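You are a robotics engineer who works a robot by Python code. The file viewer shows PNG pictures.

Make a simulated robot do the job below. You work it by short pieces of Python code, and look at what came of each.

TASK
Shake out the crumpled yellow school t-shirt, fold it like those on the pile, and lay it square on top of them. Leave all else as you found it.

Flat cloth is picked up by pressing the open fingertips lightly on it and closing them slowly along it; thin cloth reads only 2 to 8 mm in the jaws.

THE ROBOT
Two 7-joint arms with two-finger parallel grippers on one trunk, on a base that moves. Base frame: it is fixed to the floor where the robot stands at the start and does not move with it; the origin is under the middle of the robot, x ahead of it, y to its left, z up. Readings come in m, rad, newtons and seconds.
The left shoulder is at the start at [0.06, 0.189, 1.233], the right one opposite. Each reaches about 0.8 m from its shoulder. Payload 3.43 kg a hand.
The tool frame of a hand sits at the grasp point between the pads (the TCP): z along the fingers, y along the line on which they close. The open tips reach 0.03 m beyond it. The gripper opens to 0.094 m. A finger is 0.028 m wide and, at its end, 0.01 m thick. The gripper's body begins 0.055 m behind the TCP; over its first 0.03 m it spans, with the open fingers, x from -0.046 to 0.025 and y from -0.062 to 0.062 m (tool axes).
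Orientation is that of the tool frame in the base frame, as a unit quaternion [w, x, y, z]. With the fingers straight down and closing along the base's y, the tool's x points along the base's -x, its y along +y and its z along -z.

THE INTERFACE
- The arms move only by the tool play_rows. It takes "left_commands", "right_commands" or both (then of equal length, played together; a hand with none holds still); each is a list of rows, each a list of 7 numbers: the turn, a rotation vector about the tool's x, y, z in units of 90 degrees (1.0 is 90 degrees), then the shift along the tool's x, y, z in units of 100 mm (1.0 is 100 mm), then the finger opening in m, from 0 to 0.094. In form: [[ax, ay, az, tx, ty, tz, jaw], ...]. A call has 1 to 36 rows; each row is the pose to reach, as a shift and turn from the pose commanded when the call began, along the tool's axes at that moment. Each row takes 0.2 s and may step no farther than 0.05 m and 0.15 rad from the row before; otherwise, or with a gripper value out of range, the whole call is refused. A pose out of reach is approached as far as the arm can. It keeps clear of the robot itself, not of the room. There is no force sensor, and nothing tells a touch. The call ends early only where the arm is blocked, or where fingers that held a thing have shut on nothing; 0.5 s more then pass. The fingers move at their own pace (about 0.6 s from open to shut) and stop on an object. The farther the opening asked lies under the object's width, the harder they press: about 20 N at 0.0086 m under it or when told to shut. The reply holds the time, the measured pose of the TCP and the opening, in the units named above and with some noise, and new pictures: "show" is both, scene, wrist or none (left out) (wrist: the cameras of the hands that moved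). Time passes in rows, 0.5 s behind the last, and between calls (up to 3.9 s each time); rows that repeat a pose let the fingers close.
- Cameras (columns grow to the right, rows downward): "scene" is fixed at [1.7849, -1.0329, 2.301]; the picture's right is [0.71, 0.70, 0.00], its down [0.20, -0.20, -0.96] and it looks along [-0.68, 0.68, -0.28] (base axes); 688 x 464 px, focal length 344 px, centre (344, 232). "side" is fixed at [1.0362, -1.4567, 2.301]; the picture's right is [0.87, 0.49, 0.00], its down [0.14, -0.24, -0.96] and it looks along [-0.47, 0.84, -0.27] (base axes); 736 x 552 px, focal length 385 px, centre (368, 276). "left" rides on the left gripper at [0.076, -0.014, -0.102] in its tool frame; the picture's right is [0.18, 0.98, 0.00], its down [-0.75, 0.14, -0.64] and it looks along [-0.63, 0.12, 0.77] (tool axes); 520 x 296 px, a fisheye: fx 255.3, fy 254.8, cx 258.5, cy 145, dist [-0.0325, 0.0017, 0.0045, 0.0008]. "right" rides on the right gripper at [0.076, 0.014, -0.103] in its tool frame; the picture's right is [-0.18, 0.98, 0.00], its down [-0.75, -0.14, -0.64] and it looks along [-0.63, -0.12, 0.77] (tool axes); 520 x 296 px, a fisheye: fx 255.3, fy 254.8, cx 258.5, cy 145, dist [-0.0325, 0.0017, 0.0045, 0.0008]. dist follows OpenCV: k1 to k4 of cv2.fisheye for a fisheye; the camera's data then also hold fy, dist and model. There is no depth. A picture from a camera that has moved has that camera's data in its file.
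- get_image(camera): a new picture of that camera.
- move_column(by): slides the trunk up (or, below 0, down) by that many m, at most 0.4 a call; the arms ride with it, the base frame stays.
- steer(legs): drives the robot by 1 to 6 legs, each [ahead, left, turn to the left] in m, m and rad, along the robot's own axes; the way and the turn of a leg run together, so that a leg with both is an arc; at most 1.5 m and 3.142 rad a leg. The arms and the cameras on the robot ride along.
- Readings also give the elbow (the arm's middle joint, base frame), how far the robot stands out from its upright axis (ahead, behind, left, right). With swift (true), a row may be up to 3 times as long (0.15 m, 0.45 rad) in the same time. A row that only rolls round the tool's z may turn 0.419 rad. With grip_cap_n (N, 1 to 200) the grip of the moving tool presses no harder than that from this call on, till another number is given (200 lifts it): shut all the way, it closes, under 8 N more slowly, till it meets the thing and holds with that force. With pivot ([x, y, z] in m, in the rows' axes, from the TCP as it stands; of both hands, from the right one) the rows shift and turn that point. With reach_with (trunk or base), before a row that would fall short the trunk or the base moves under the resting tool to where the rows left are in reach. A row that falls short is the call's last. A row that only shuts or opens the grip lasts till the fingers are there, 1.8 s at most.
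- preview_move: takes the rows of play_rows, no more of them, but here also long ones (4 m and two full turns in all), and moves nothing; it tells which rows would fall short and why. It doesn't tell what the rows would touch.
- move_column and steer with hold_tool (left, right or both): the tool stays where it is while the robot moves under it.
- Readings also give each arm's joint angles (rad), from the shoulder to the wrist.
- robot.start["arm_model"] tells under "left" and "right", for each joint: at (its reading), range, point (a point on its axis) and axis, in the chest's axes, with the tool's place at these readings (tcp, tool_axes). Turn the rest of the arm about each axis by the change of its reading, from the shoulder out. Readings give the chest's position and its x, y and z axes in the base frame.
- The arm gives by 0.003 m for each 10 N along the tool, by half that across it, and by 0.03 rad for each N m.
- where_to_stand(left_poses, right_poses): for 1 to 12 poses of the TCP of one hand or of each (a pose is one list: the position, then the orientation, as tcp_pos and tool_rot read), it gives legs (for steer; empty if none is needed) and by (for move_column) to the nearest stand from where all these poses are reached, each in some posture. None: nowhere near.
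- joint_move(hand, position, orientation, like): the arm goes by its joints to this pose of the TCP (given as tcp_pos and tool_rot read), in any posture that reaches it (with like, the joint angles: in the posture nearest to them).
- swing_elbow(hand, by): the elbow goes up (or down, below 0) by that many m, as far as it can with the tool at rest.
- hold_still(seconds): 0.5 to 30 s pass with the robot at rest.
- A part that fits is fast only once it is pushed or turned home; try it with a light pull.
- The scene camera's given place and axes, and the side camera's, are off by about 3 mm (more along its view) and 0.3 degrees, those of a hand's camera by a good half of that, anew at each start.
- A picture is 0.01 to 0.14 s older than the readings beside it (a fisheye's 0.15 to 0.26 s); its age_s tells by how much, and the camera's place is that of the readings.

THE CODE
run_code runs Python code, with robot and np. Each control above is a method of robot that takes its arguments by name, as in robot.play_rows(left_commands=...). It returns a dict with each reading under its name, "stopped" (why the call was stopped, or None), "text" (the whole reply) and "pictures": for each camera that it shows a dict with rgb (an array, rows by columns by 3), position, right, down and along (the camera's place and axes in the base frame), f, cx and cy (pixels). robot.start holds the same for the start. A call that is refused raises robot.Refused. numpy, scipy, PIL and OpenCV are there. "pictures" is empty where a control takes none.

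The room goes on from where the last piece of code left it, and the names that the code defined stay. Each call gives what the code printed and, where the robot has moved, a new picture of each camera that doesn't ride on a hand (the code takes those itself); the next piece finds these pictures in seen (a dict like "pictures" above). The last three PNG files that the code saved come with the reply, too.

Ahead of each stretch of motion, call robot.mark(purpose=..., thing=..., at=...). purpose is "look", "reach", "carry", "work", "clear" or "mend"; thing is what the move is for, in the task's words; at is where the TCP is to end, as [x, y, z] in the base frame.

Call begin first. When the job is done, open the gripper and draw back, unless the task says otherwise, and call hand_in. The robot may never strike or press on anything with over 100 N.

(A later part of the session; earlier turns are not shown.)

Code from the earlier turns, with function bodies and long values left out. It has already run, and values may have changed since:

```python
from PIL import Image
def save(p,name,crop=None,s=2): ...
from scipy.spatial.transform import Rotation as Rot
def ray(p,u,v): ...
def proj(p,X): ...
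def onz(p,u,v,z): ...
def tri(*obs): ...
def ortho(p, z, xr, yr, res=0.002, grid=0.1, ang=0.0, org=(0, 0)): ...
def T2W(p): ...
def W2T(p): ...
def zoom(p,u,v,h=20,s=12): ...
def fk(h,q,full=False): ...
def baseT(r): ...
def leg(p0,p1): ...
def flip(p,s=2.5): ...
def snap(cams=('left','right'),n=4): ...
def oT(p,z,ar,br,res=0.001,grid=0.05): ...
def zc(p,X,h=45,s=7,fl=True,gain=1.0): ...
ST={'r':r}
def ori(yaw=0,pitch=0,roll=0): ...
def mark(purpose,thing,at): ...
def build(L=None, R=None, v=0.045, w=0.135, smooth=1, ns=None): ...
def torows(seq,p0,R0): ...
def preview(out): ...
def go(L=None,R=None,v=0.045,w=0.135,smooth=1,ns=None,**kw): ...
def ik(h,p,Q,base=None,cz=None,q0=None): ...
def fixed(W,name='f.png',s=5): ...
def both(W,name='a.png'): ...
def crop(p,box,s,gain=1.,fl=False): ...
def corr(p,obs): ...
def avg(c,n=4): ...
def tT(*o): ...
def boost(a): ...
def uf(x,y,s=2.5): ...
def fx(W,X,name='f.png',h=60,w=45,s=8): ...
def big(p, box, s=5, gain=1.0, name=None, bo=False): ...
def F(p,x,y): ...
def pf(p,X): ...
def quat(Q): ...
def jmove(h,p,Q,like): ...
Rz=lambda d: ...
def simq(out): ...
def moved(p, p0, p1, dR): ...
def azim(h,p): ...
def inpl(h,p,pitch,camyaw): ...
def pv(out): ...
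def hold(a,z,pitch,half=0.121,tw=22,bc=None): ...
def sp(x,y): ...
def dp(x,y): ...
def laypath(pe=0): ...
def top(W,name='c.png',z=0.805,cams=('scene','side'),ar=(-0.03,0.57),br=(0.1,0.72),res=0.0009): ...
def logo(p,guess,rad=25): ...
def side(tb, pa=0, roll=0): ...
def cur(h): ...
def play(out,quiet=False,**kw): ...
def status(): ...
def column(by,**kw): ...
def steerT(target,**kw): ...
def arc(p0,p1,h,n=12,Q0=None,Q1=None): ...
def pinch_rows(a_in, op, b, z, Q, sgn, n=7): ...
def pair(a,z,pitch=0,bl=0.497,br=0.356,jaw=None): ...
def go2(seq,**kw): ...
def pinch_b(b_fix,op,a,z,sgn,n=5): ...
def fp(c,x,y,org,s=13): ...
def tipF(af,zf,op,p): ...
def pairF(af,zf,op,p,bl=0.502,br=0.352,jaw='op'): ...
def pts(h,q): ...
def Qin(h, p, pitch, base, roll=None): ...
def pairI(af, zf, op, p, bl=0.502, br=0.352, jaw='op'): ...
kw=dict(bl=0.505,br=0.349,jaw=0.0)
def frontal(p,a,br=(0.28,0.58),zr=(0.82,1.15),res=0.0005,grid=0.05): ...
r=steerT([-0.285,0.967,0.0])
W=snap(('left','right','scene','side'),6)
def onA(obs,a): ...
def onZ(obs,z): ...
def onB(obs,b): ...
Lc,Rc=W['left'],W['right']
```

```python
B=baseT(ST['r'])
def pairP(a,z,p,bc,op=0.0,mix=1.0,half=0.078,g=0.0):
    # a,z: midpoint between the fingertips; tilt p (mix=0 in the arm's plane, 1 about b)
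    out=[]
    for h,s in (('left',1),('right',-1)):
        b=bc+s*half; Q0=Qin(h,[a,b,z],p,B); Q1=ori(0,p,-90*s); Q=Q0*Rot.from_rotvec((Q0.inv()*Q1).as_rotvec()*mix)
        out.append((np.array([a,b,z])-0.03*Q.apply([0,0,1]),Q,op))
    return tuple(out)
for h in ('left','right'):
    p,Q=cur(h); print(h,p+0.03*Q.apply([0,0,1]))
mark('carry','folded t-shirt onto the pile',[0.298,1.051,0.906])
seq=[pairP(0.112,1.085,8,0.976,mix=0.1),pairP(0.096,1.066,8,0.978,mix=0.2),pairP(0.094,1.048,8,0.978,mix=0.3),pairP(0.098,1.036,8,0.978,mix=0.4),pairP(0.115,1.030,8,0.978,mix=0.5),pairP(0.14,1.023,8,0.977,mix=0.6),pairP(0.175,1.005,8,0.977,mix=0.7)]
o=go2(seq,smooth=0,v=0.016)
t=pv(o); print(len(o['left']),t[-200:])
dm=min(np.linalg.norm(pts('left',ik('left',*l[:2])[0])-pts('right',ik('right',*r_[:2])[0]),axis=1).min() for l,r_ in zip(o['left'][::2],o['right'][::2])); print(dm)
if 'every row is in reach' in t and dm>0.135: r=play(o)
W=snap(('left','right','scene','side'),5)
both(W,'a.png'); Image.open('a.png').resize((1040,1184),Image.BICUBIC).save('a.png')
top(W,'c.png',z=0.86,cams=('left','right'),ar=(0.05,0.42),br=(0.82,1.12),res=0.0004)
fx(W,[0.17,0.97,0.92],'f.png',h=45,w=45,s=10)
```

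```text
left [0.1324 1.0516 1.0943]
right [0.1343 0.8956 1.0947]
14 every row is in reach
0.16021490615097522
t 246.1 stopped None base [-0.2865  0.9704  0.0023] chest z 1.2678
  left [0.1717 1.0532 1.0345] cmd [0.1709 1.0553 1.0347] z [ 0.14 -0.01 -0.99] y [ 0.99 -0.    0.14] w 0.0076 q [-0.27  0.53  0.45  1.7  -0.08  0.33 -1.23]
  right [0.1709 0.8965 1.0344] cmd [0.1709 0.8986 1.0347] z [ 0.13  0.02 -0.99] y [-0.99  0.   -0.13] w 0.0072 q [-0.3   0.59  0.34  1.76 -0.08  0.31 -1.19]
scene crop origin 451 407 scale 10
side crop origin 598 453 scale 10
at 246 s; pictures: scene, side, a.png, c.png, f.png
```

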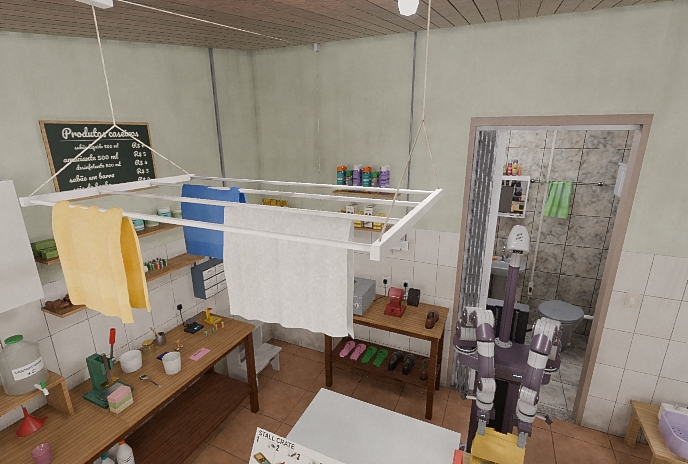

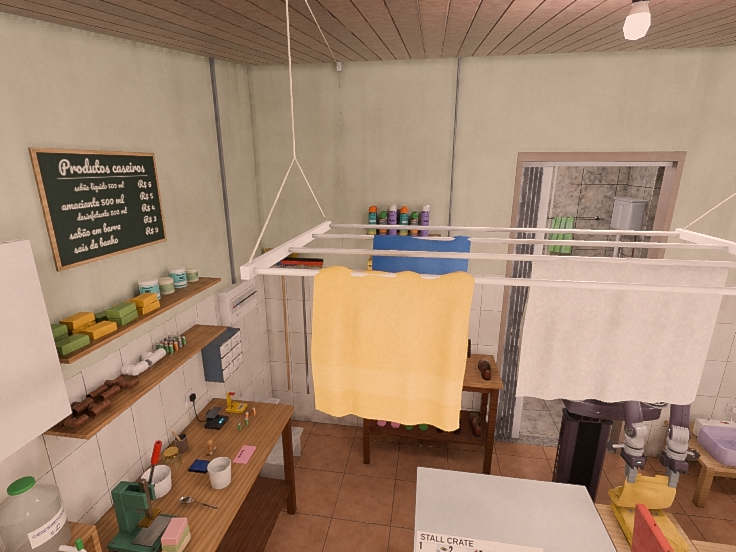

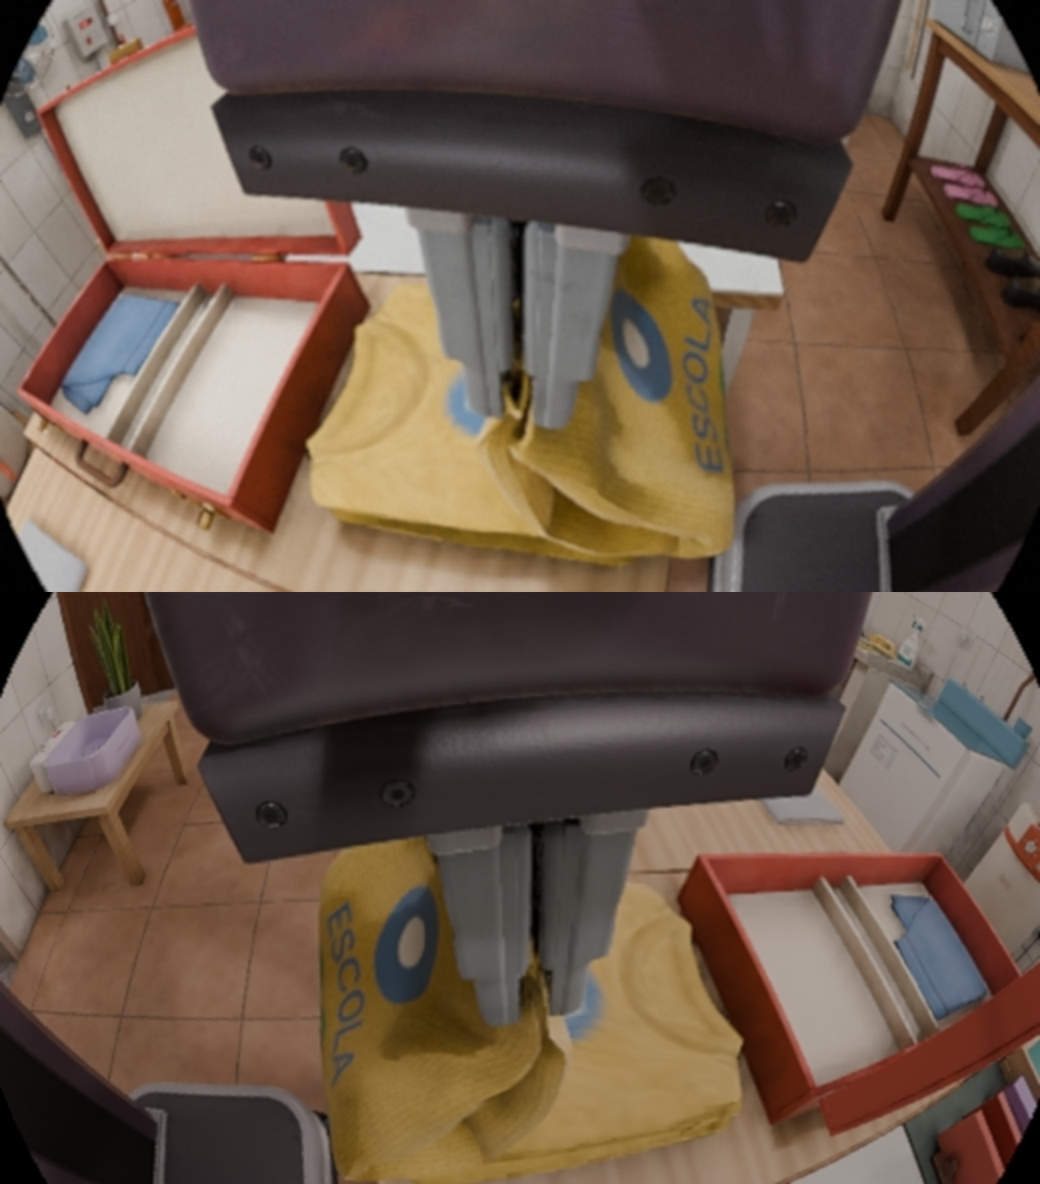

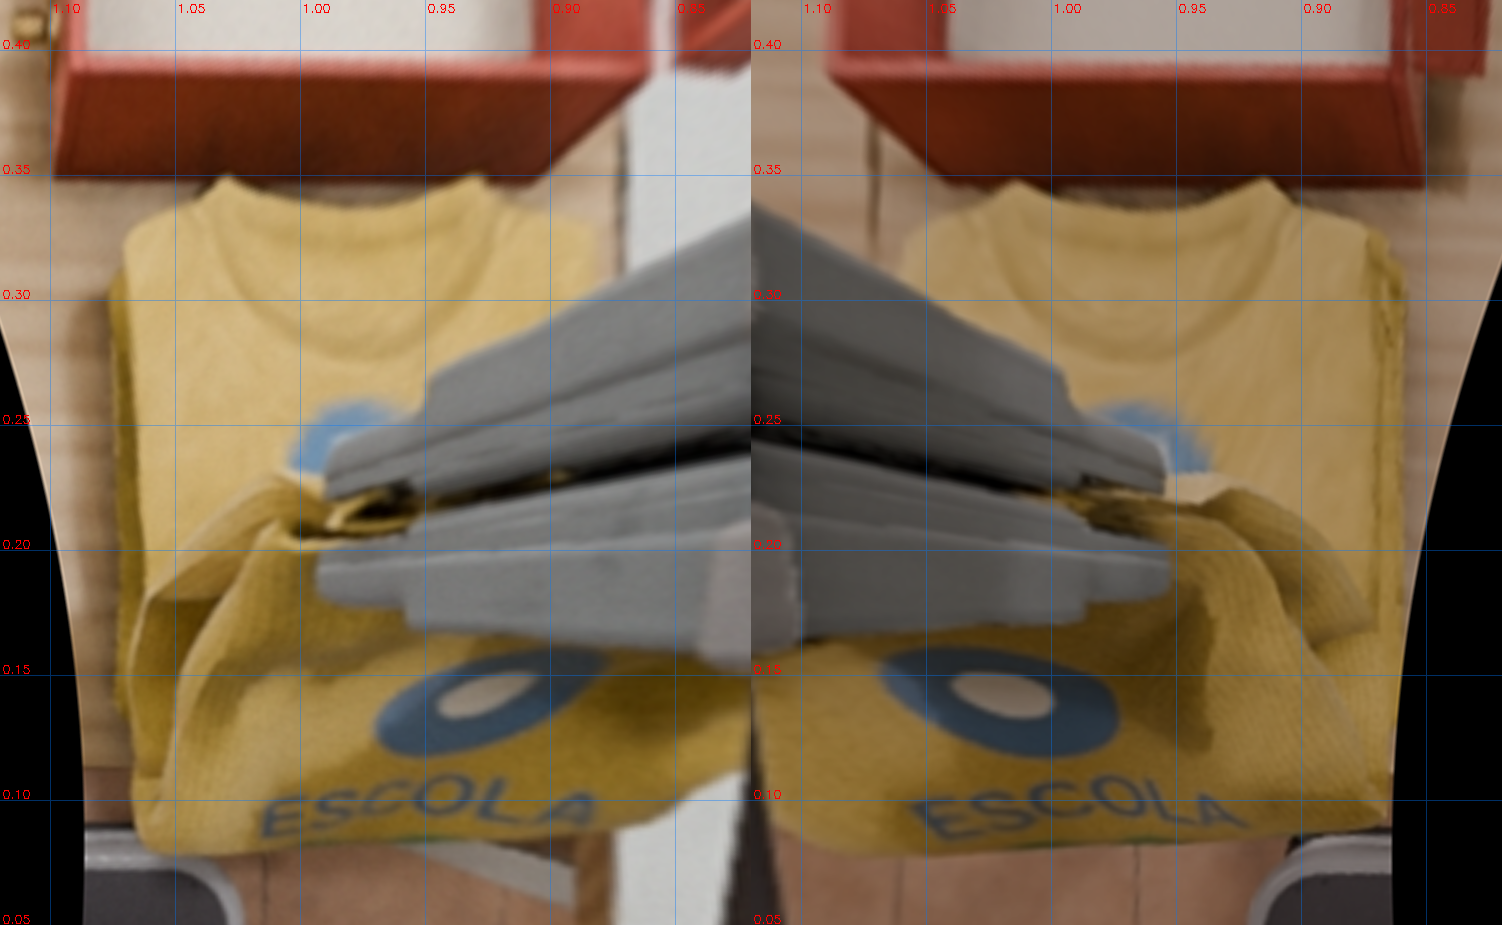

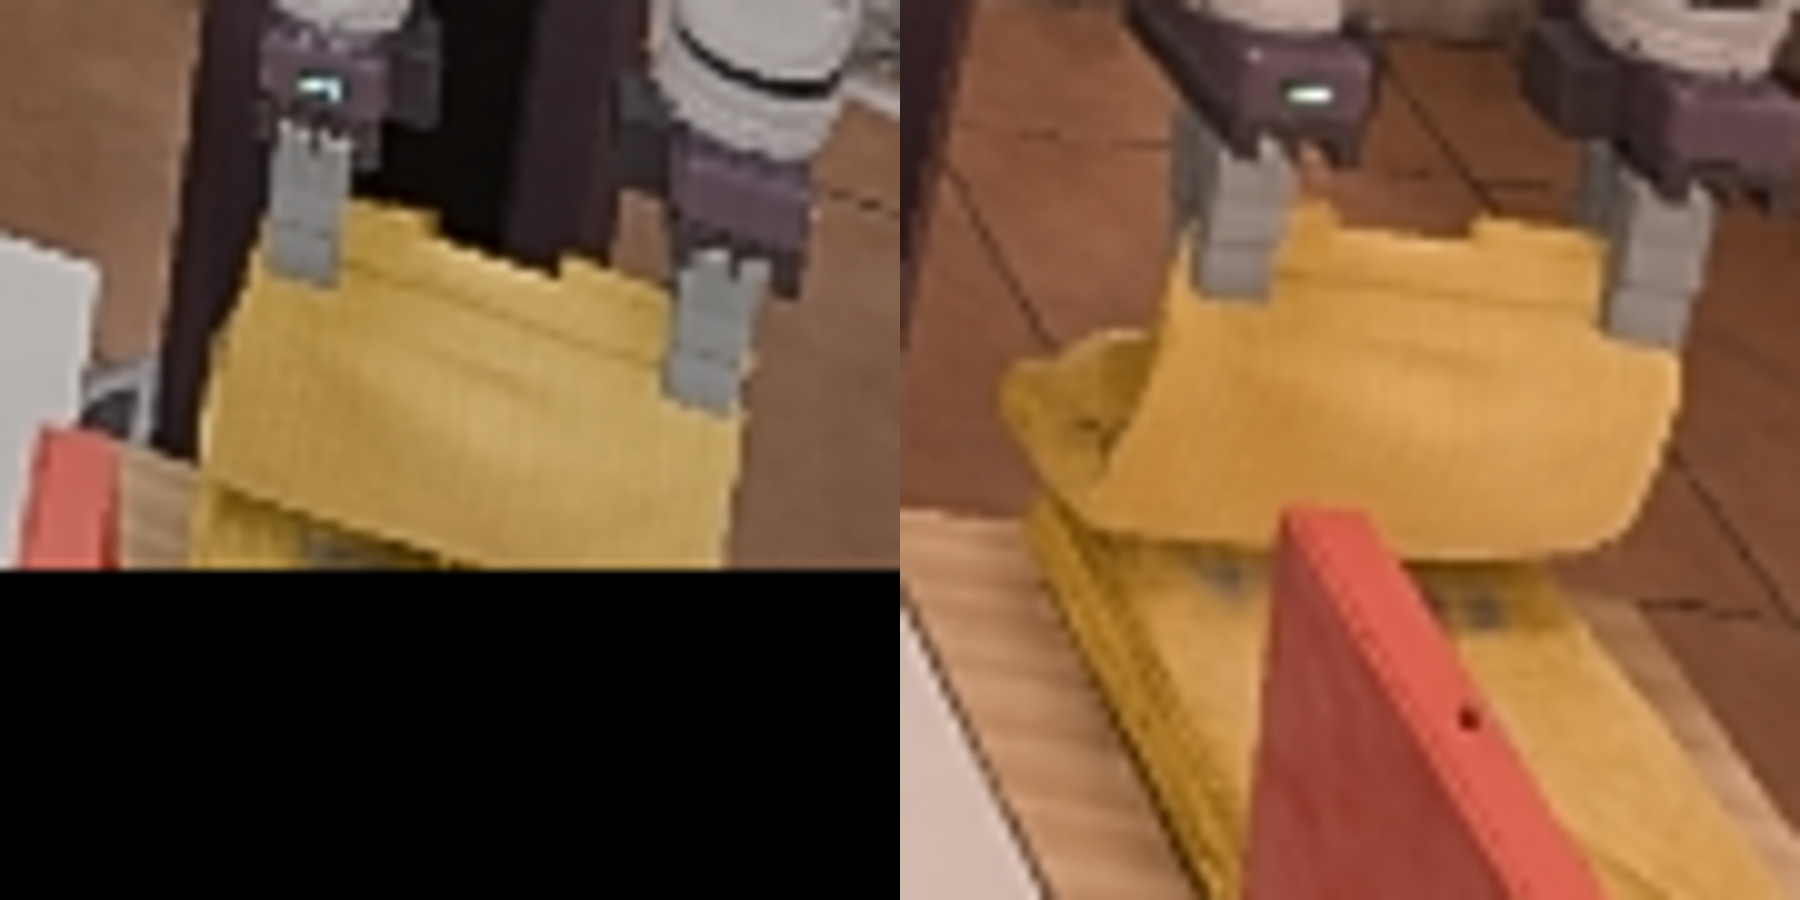

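```python
seq=[pairP(0.205,0.997,8,0.976,mix=0.85),pairP(0.235,0.98,8,0.976),pairP(0.26,0.952,8,0.9755)]
o=go2(seq,smooth=0,v=0.018)
t=pv(o); print(len(o['left']),t[-200:])
if 'every row is in reach' in t: r=play(o)
W=snap(('left','right','scene','side'),5)
both(W,'a.png'); Image.open('a.png').resize((1040,1184),Image.BICUBIC).save('a.png')
top(W,'c.png',z=0.868,cams=('left','right'),ar=(0.05,0.42),br=(0.82,1.12),res=0.0004)
fx(W,[0.2,0.97,0.9],'f.png',h=45,w=45,s=10)
```

```text
7 every row is in reach
t 248.1 stopped None base [-0.2865  0.9704  0.0023] chest z 1.2679
  left [0.2556 1.0514 0.9822] cmd [0.2558 1.0535 0.9817] z [ 0.14  0.   -0.99] y [ 0.99 -0.    0.14] w 0.0076 q [-0.23  0.88  0.34  1.31 -0.07  0.47 -1.28]
  right [0.2553 0.8961 0.9823] cmd [0.2558 0.8975 0.9817] z [ 0.14  0.   -0.99] y [-0.99  0.   -0.14] w 0.0072 q [-0.25  0.93  0.25  1.38 -0.08  0.45 -1.25]
scene crop origin 450 417 scale 10
side crop origin 600 462 scale 10
at 248 s; pictures: scene, side, a.png, c.png, f.png
```

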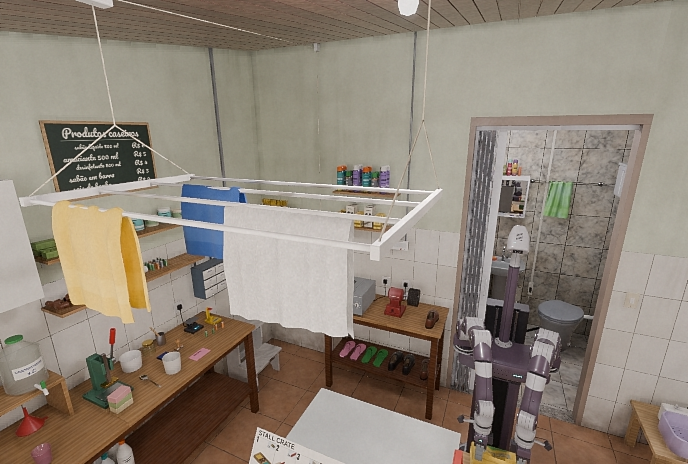

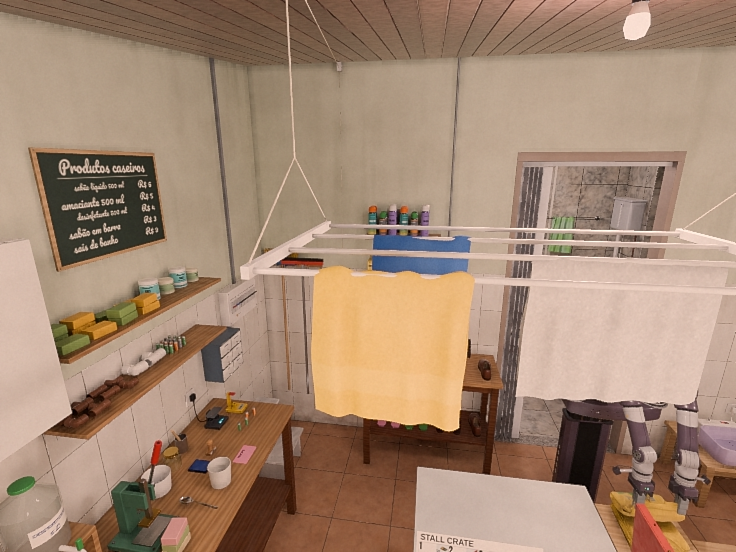

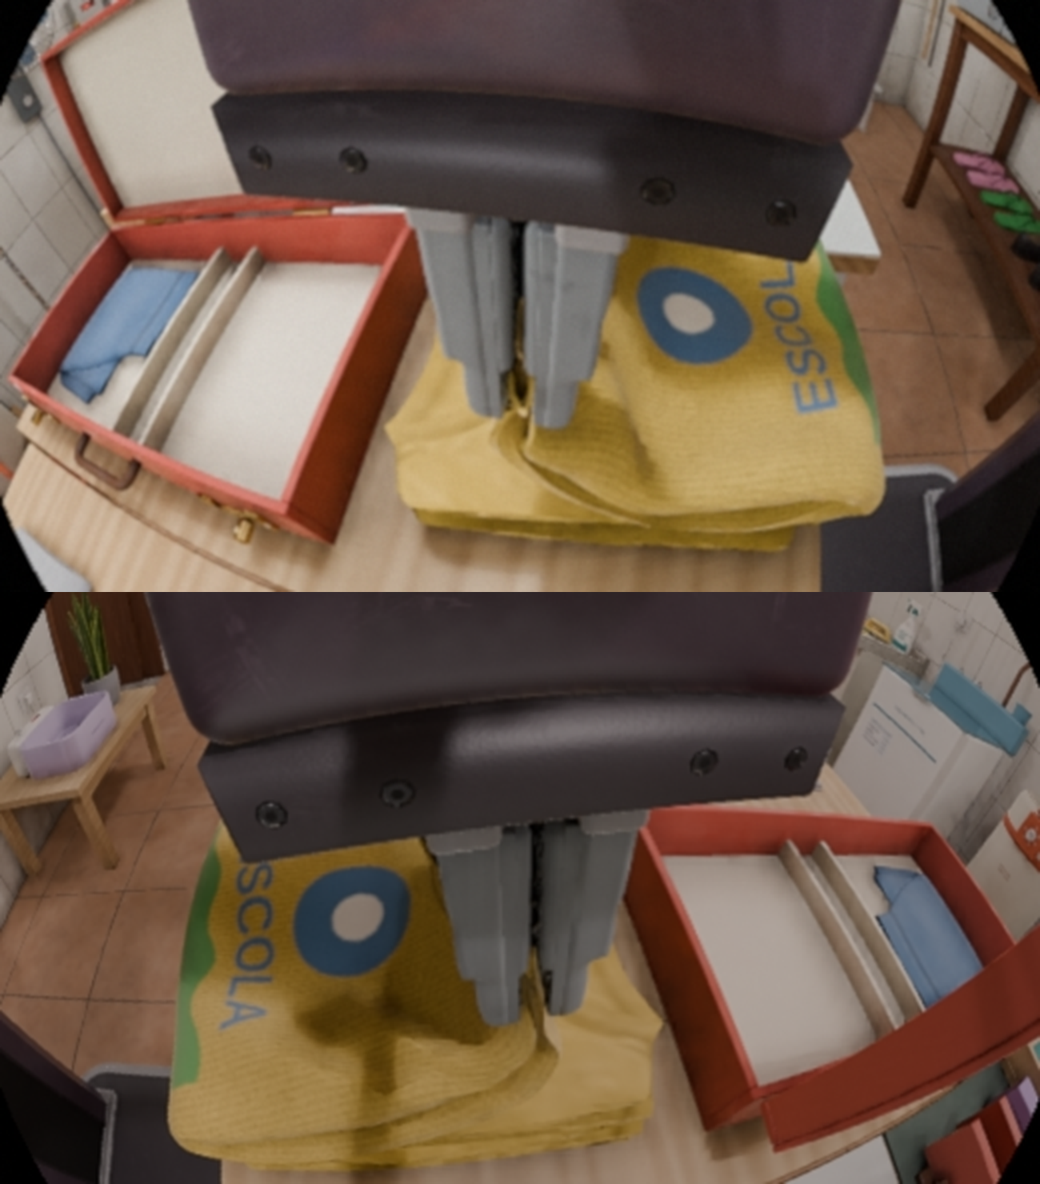

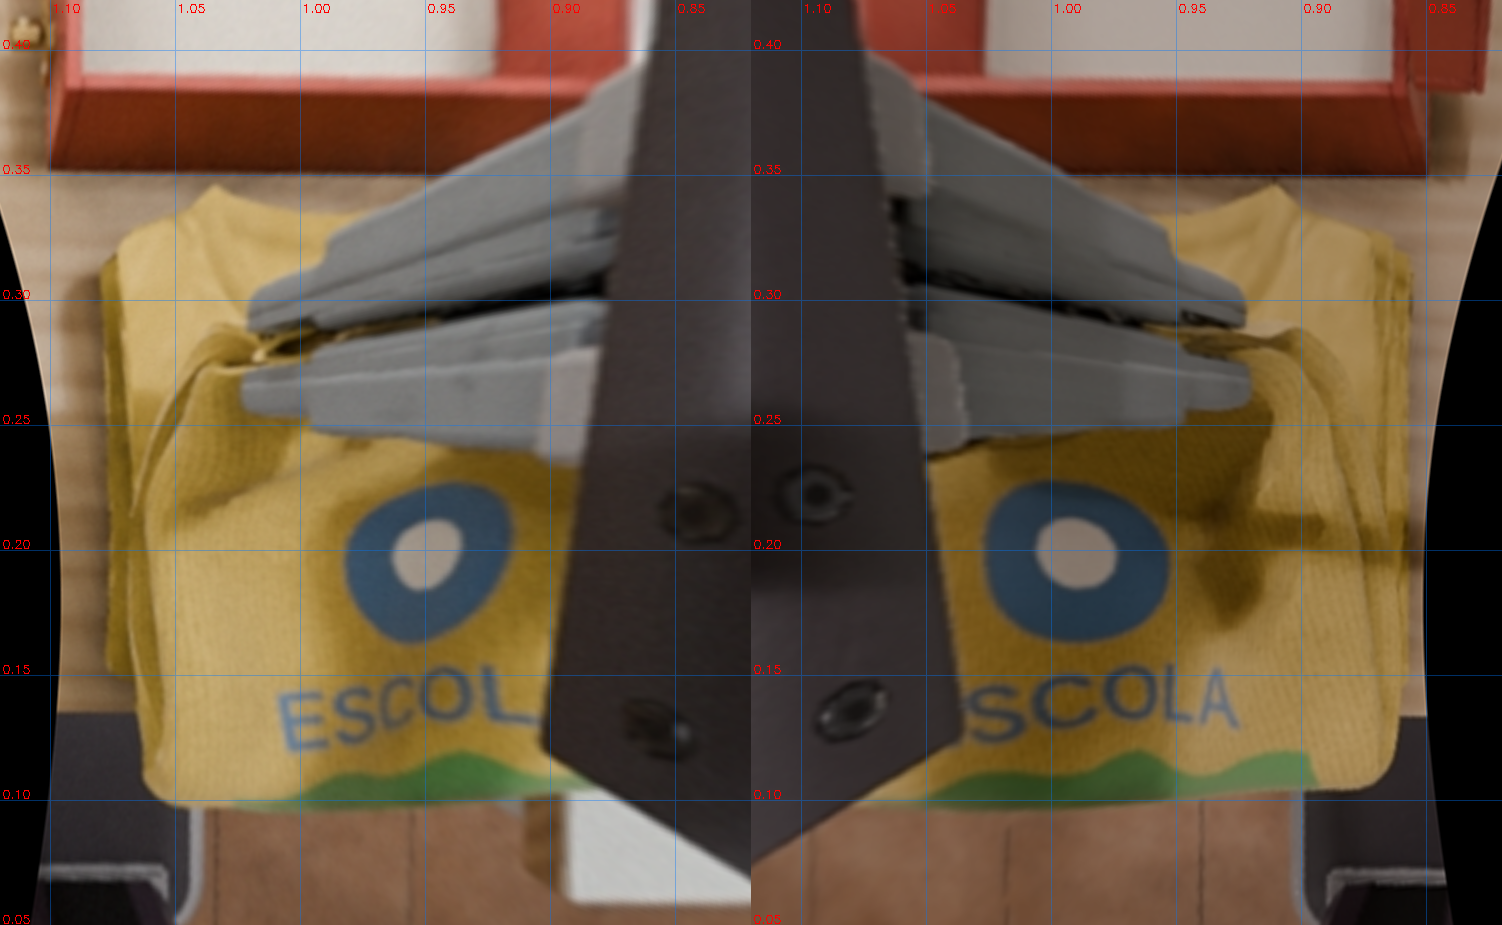

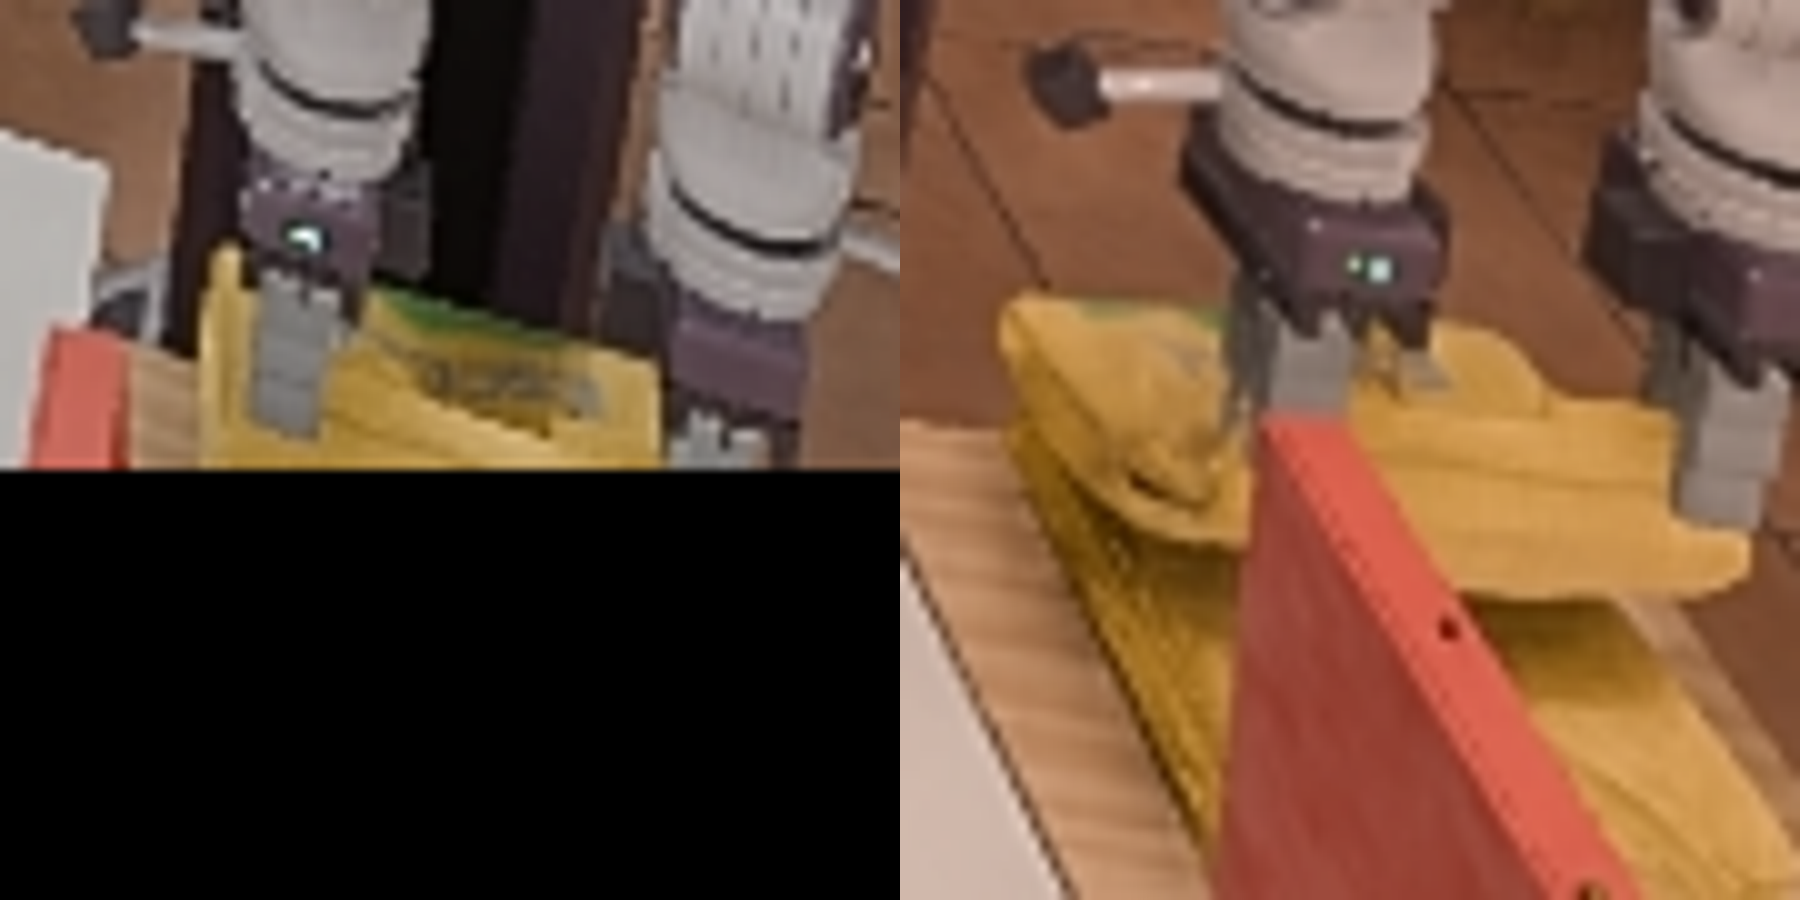

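```python
seq=[pairP(0.277,0.924,8,0.975),pairP(0.289,0.898,8,0.9745),pairP(0.295,0.878,8,0.974)]
o=go2(seq,smooth=0,v=0.018)
t=pv(o); print(len(o['left']),t[-200:])
if 'every row is in reach' in t: r=play(o)
W=snap(('left','right','scene','side'),5)
both(W,'a.png'); Image.open('a.png').resize((1040,1184),Image.BICUBIC).save('a.png')
top(W,'c.png',z=0.868,cams=('left','right'),ar=(0.05,0.42),br=(0.82,1.12),res=0.0004)
fx(W,[0.2,0.97,0.9],'f.png',h=45,w=45,s=10)
```

```text
6 every row is in reach
t 249.8 stopped None base [-0.2865  0.9704  0.0023] chest z 1.268
  left [0.2918 1.0504 0.9084] cmd [0.2908 1.052  0.9077] z [ 0.14  0.   -0.99] y [ 0.99 -0.    0.14] w 0.0076 q [-0.22  1.2   0.27  1.02 -0.06  0.52 -1.31]
  right [0.2908 0.8942 0.9082] cmd [0.2908 0.896  0.9077] z [ 0.14  0.   -0.99] y [-0.99  0.   -0.14] w 0.0072 q [-0.22  1.23  0.19  1.09 -0.06  0.49 -1.29]
scene crop origin 450 417 scale 10
side crop origin 600 462 scale 10
at 250 s; pictures: scene, side, a.png, c.png, f.png
```

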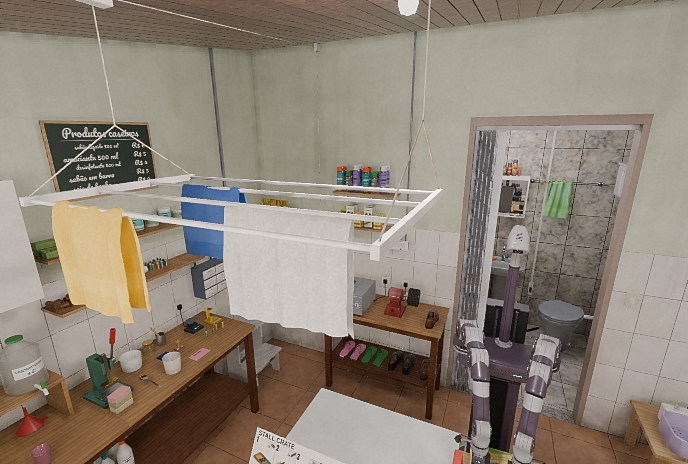

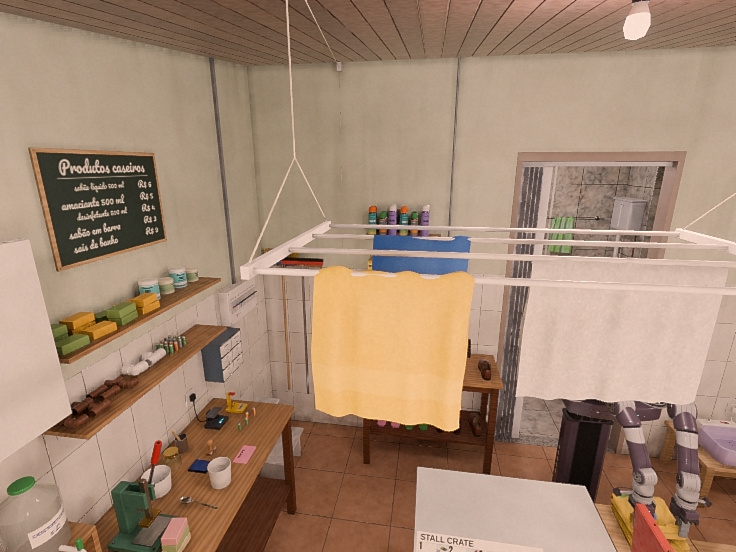

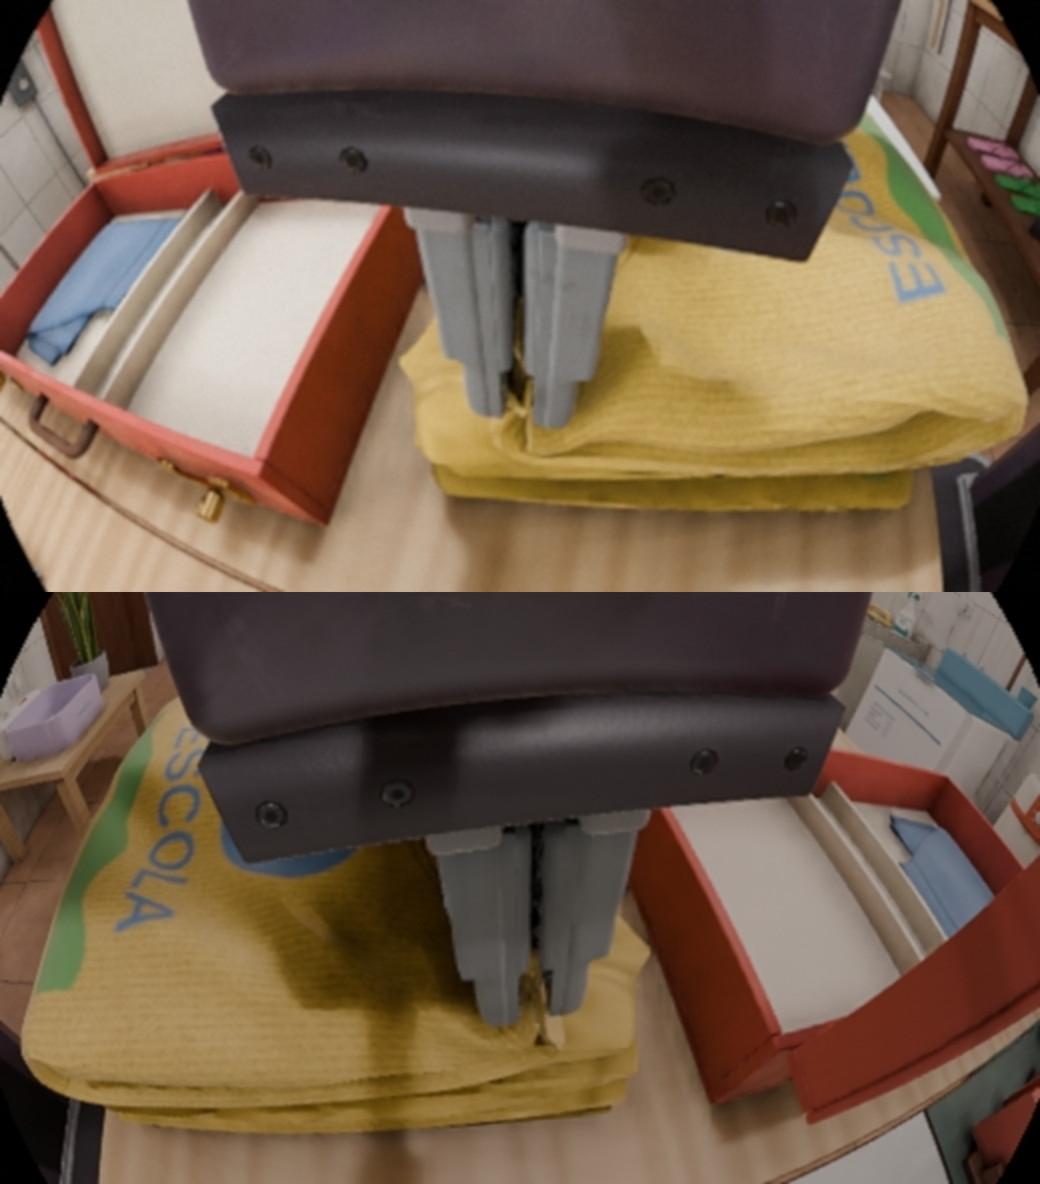

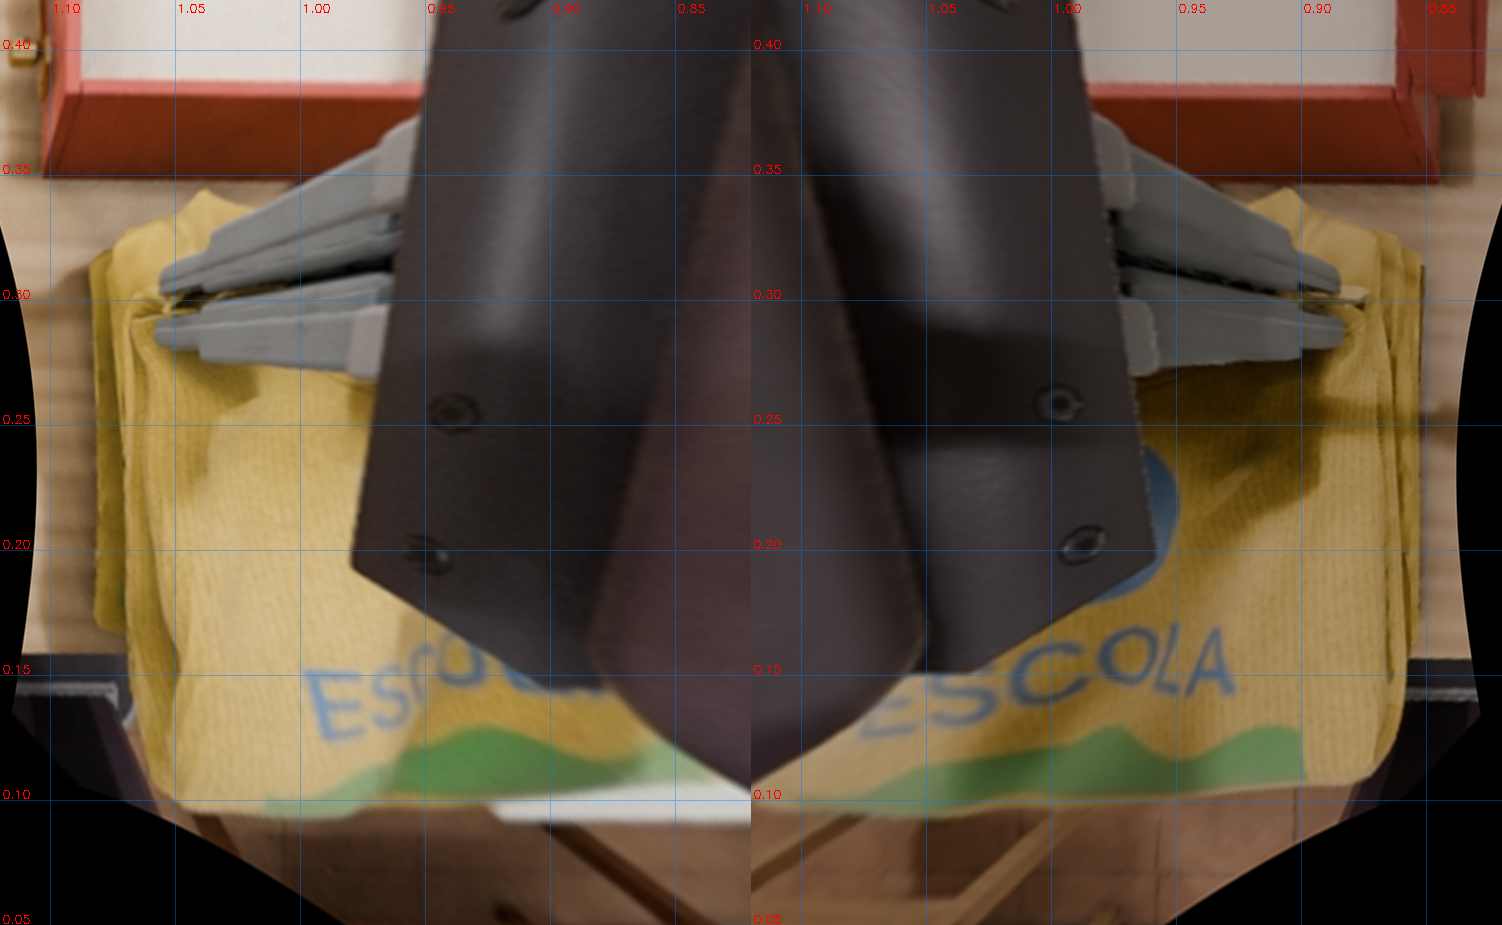

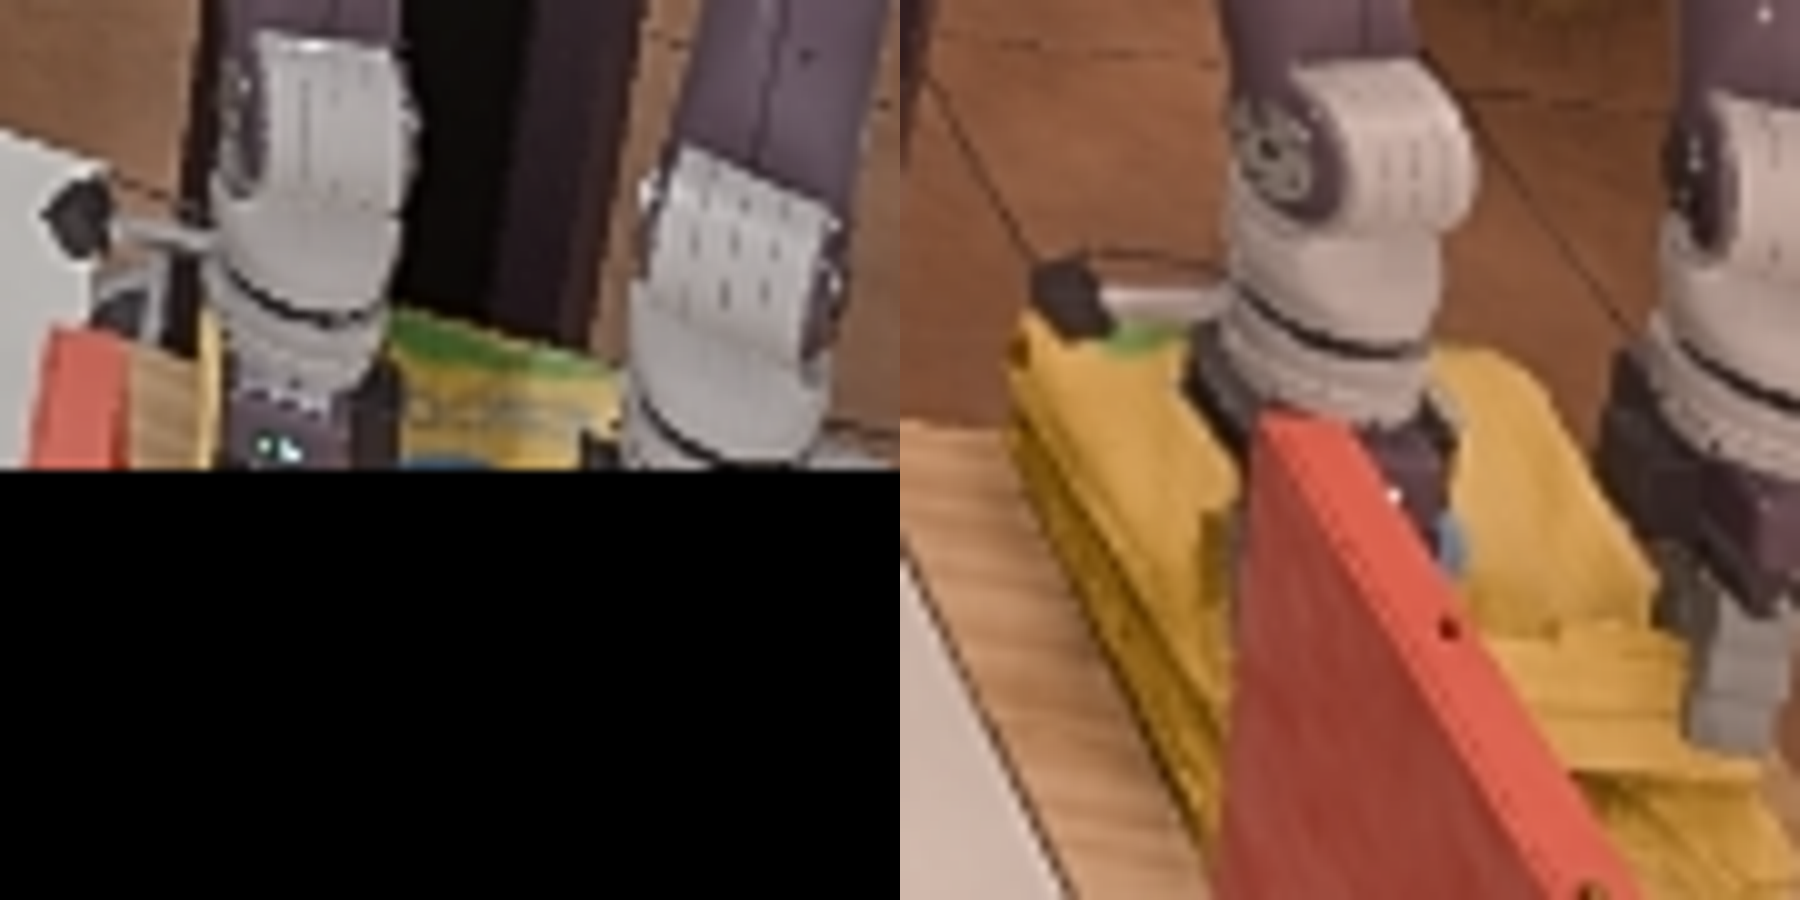

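```python
def pairN(an,zn,op,p,bc=0.974,half=0.078,jaw='op',dl=(0,0),dr=(0,0)):
    # an,zn: inner tip edge of the NEAR finger; tilt p about b
    s,c=np.sin(np.radians(p)),np.cos(np.radians(p))
    a=an+op/2*c-0.03*s; z=zn+op/2*s+0.03*c; j=op if jaw=='op' else jaw
    return ([a+dl[0],bc+half,z+dl[1]],ori(0,p,-90),j),([a+dr[0],bc-half,z+dr[1]],ori(0,p,90),j)
mark('clear','folded t-shirt on the pile',[0.315,1.052,0.905])
seq=[pairN(0.293,0.872,0.008,8,jaw=0.0),pairN(0.294,0.871,0.018,7),pairN(0.294,0.871,0.032,6),pairN(0.294,0.871,0.046,5)]
o=go2(seq,smooth=0)
t=pv(o); print(len(o['left']),t[-200:])
if 'every row is in reach' in t: r=play(o)
W=snap(('left','right','scene','side'),5)
A=big(W['left'],(140,100,350,260),4.5,1.0,bo=True); Bm=big(W['right'],(170,100,380,260),4.5,1.3,bo=True)
Image.fromarray(np.hstack([A,Bm])).save('a.png')
top(W,'c.png',z=0.862,cams=('left','right'),ar=(0.2,0.42),br=(0.82,1.12),res=0.00035)
fx(W,[0.2,0.97,0.9],'f.png',h=45,w=45,s=10)
```

```text
4 every row is in reach
t 251.3 stopped None base [-0.2865  0.9704  0.0023] chest z 1.268
  left [0.3158 1.0502 0.9036] cmd [0.3143 1.052  0.9029] z [ 0.09  0.   -1.  ] y [ 1.   -0.    0.09] w 0.046 q [-0.21  1.38  0.15  0.82 -0.03  0.72 -1.35]
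  right [0.3143 0.8946 0.9031] cmd [0.3143 0.896  0.9029] z [ 0.08  0.   -1.  ] y [-1.   -0.   -0.08] w 0.0456 q [-0.21  1.4   0.08  0.87 -0.03  0.7  -1.33]
scene crop origin 450 417 scale 10
side crop origin 600 462 scale 10
at 251 s; pictures: scene, side, a.png, c.png, f.png
```

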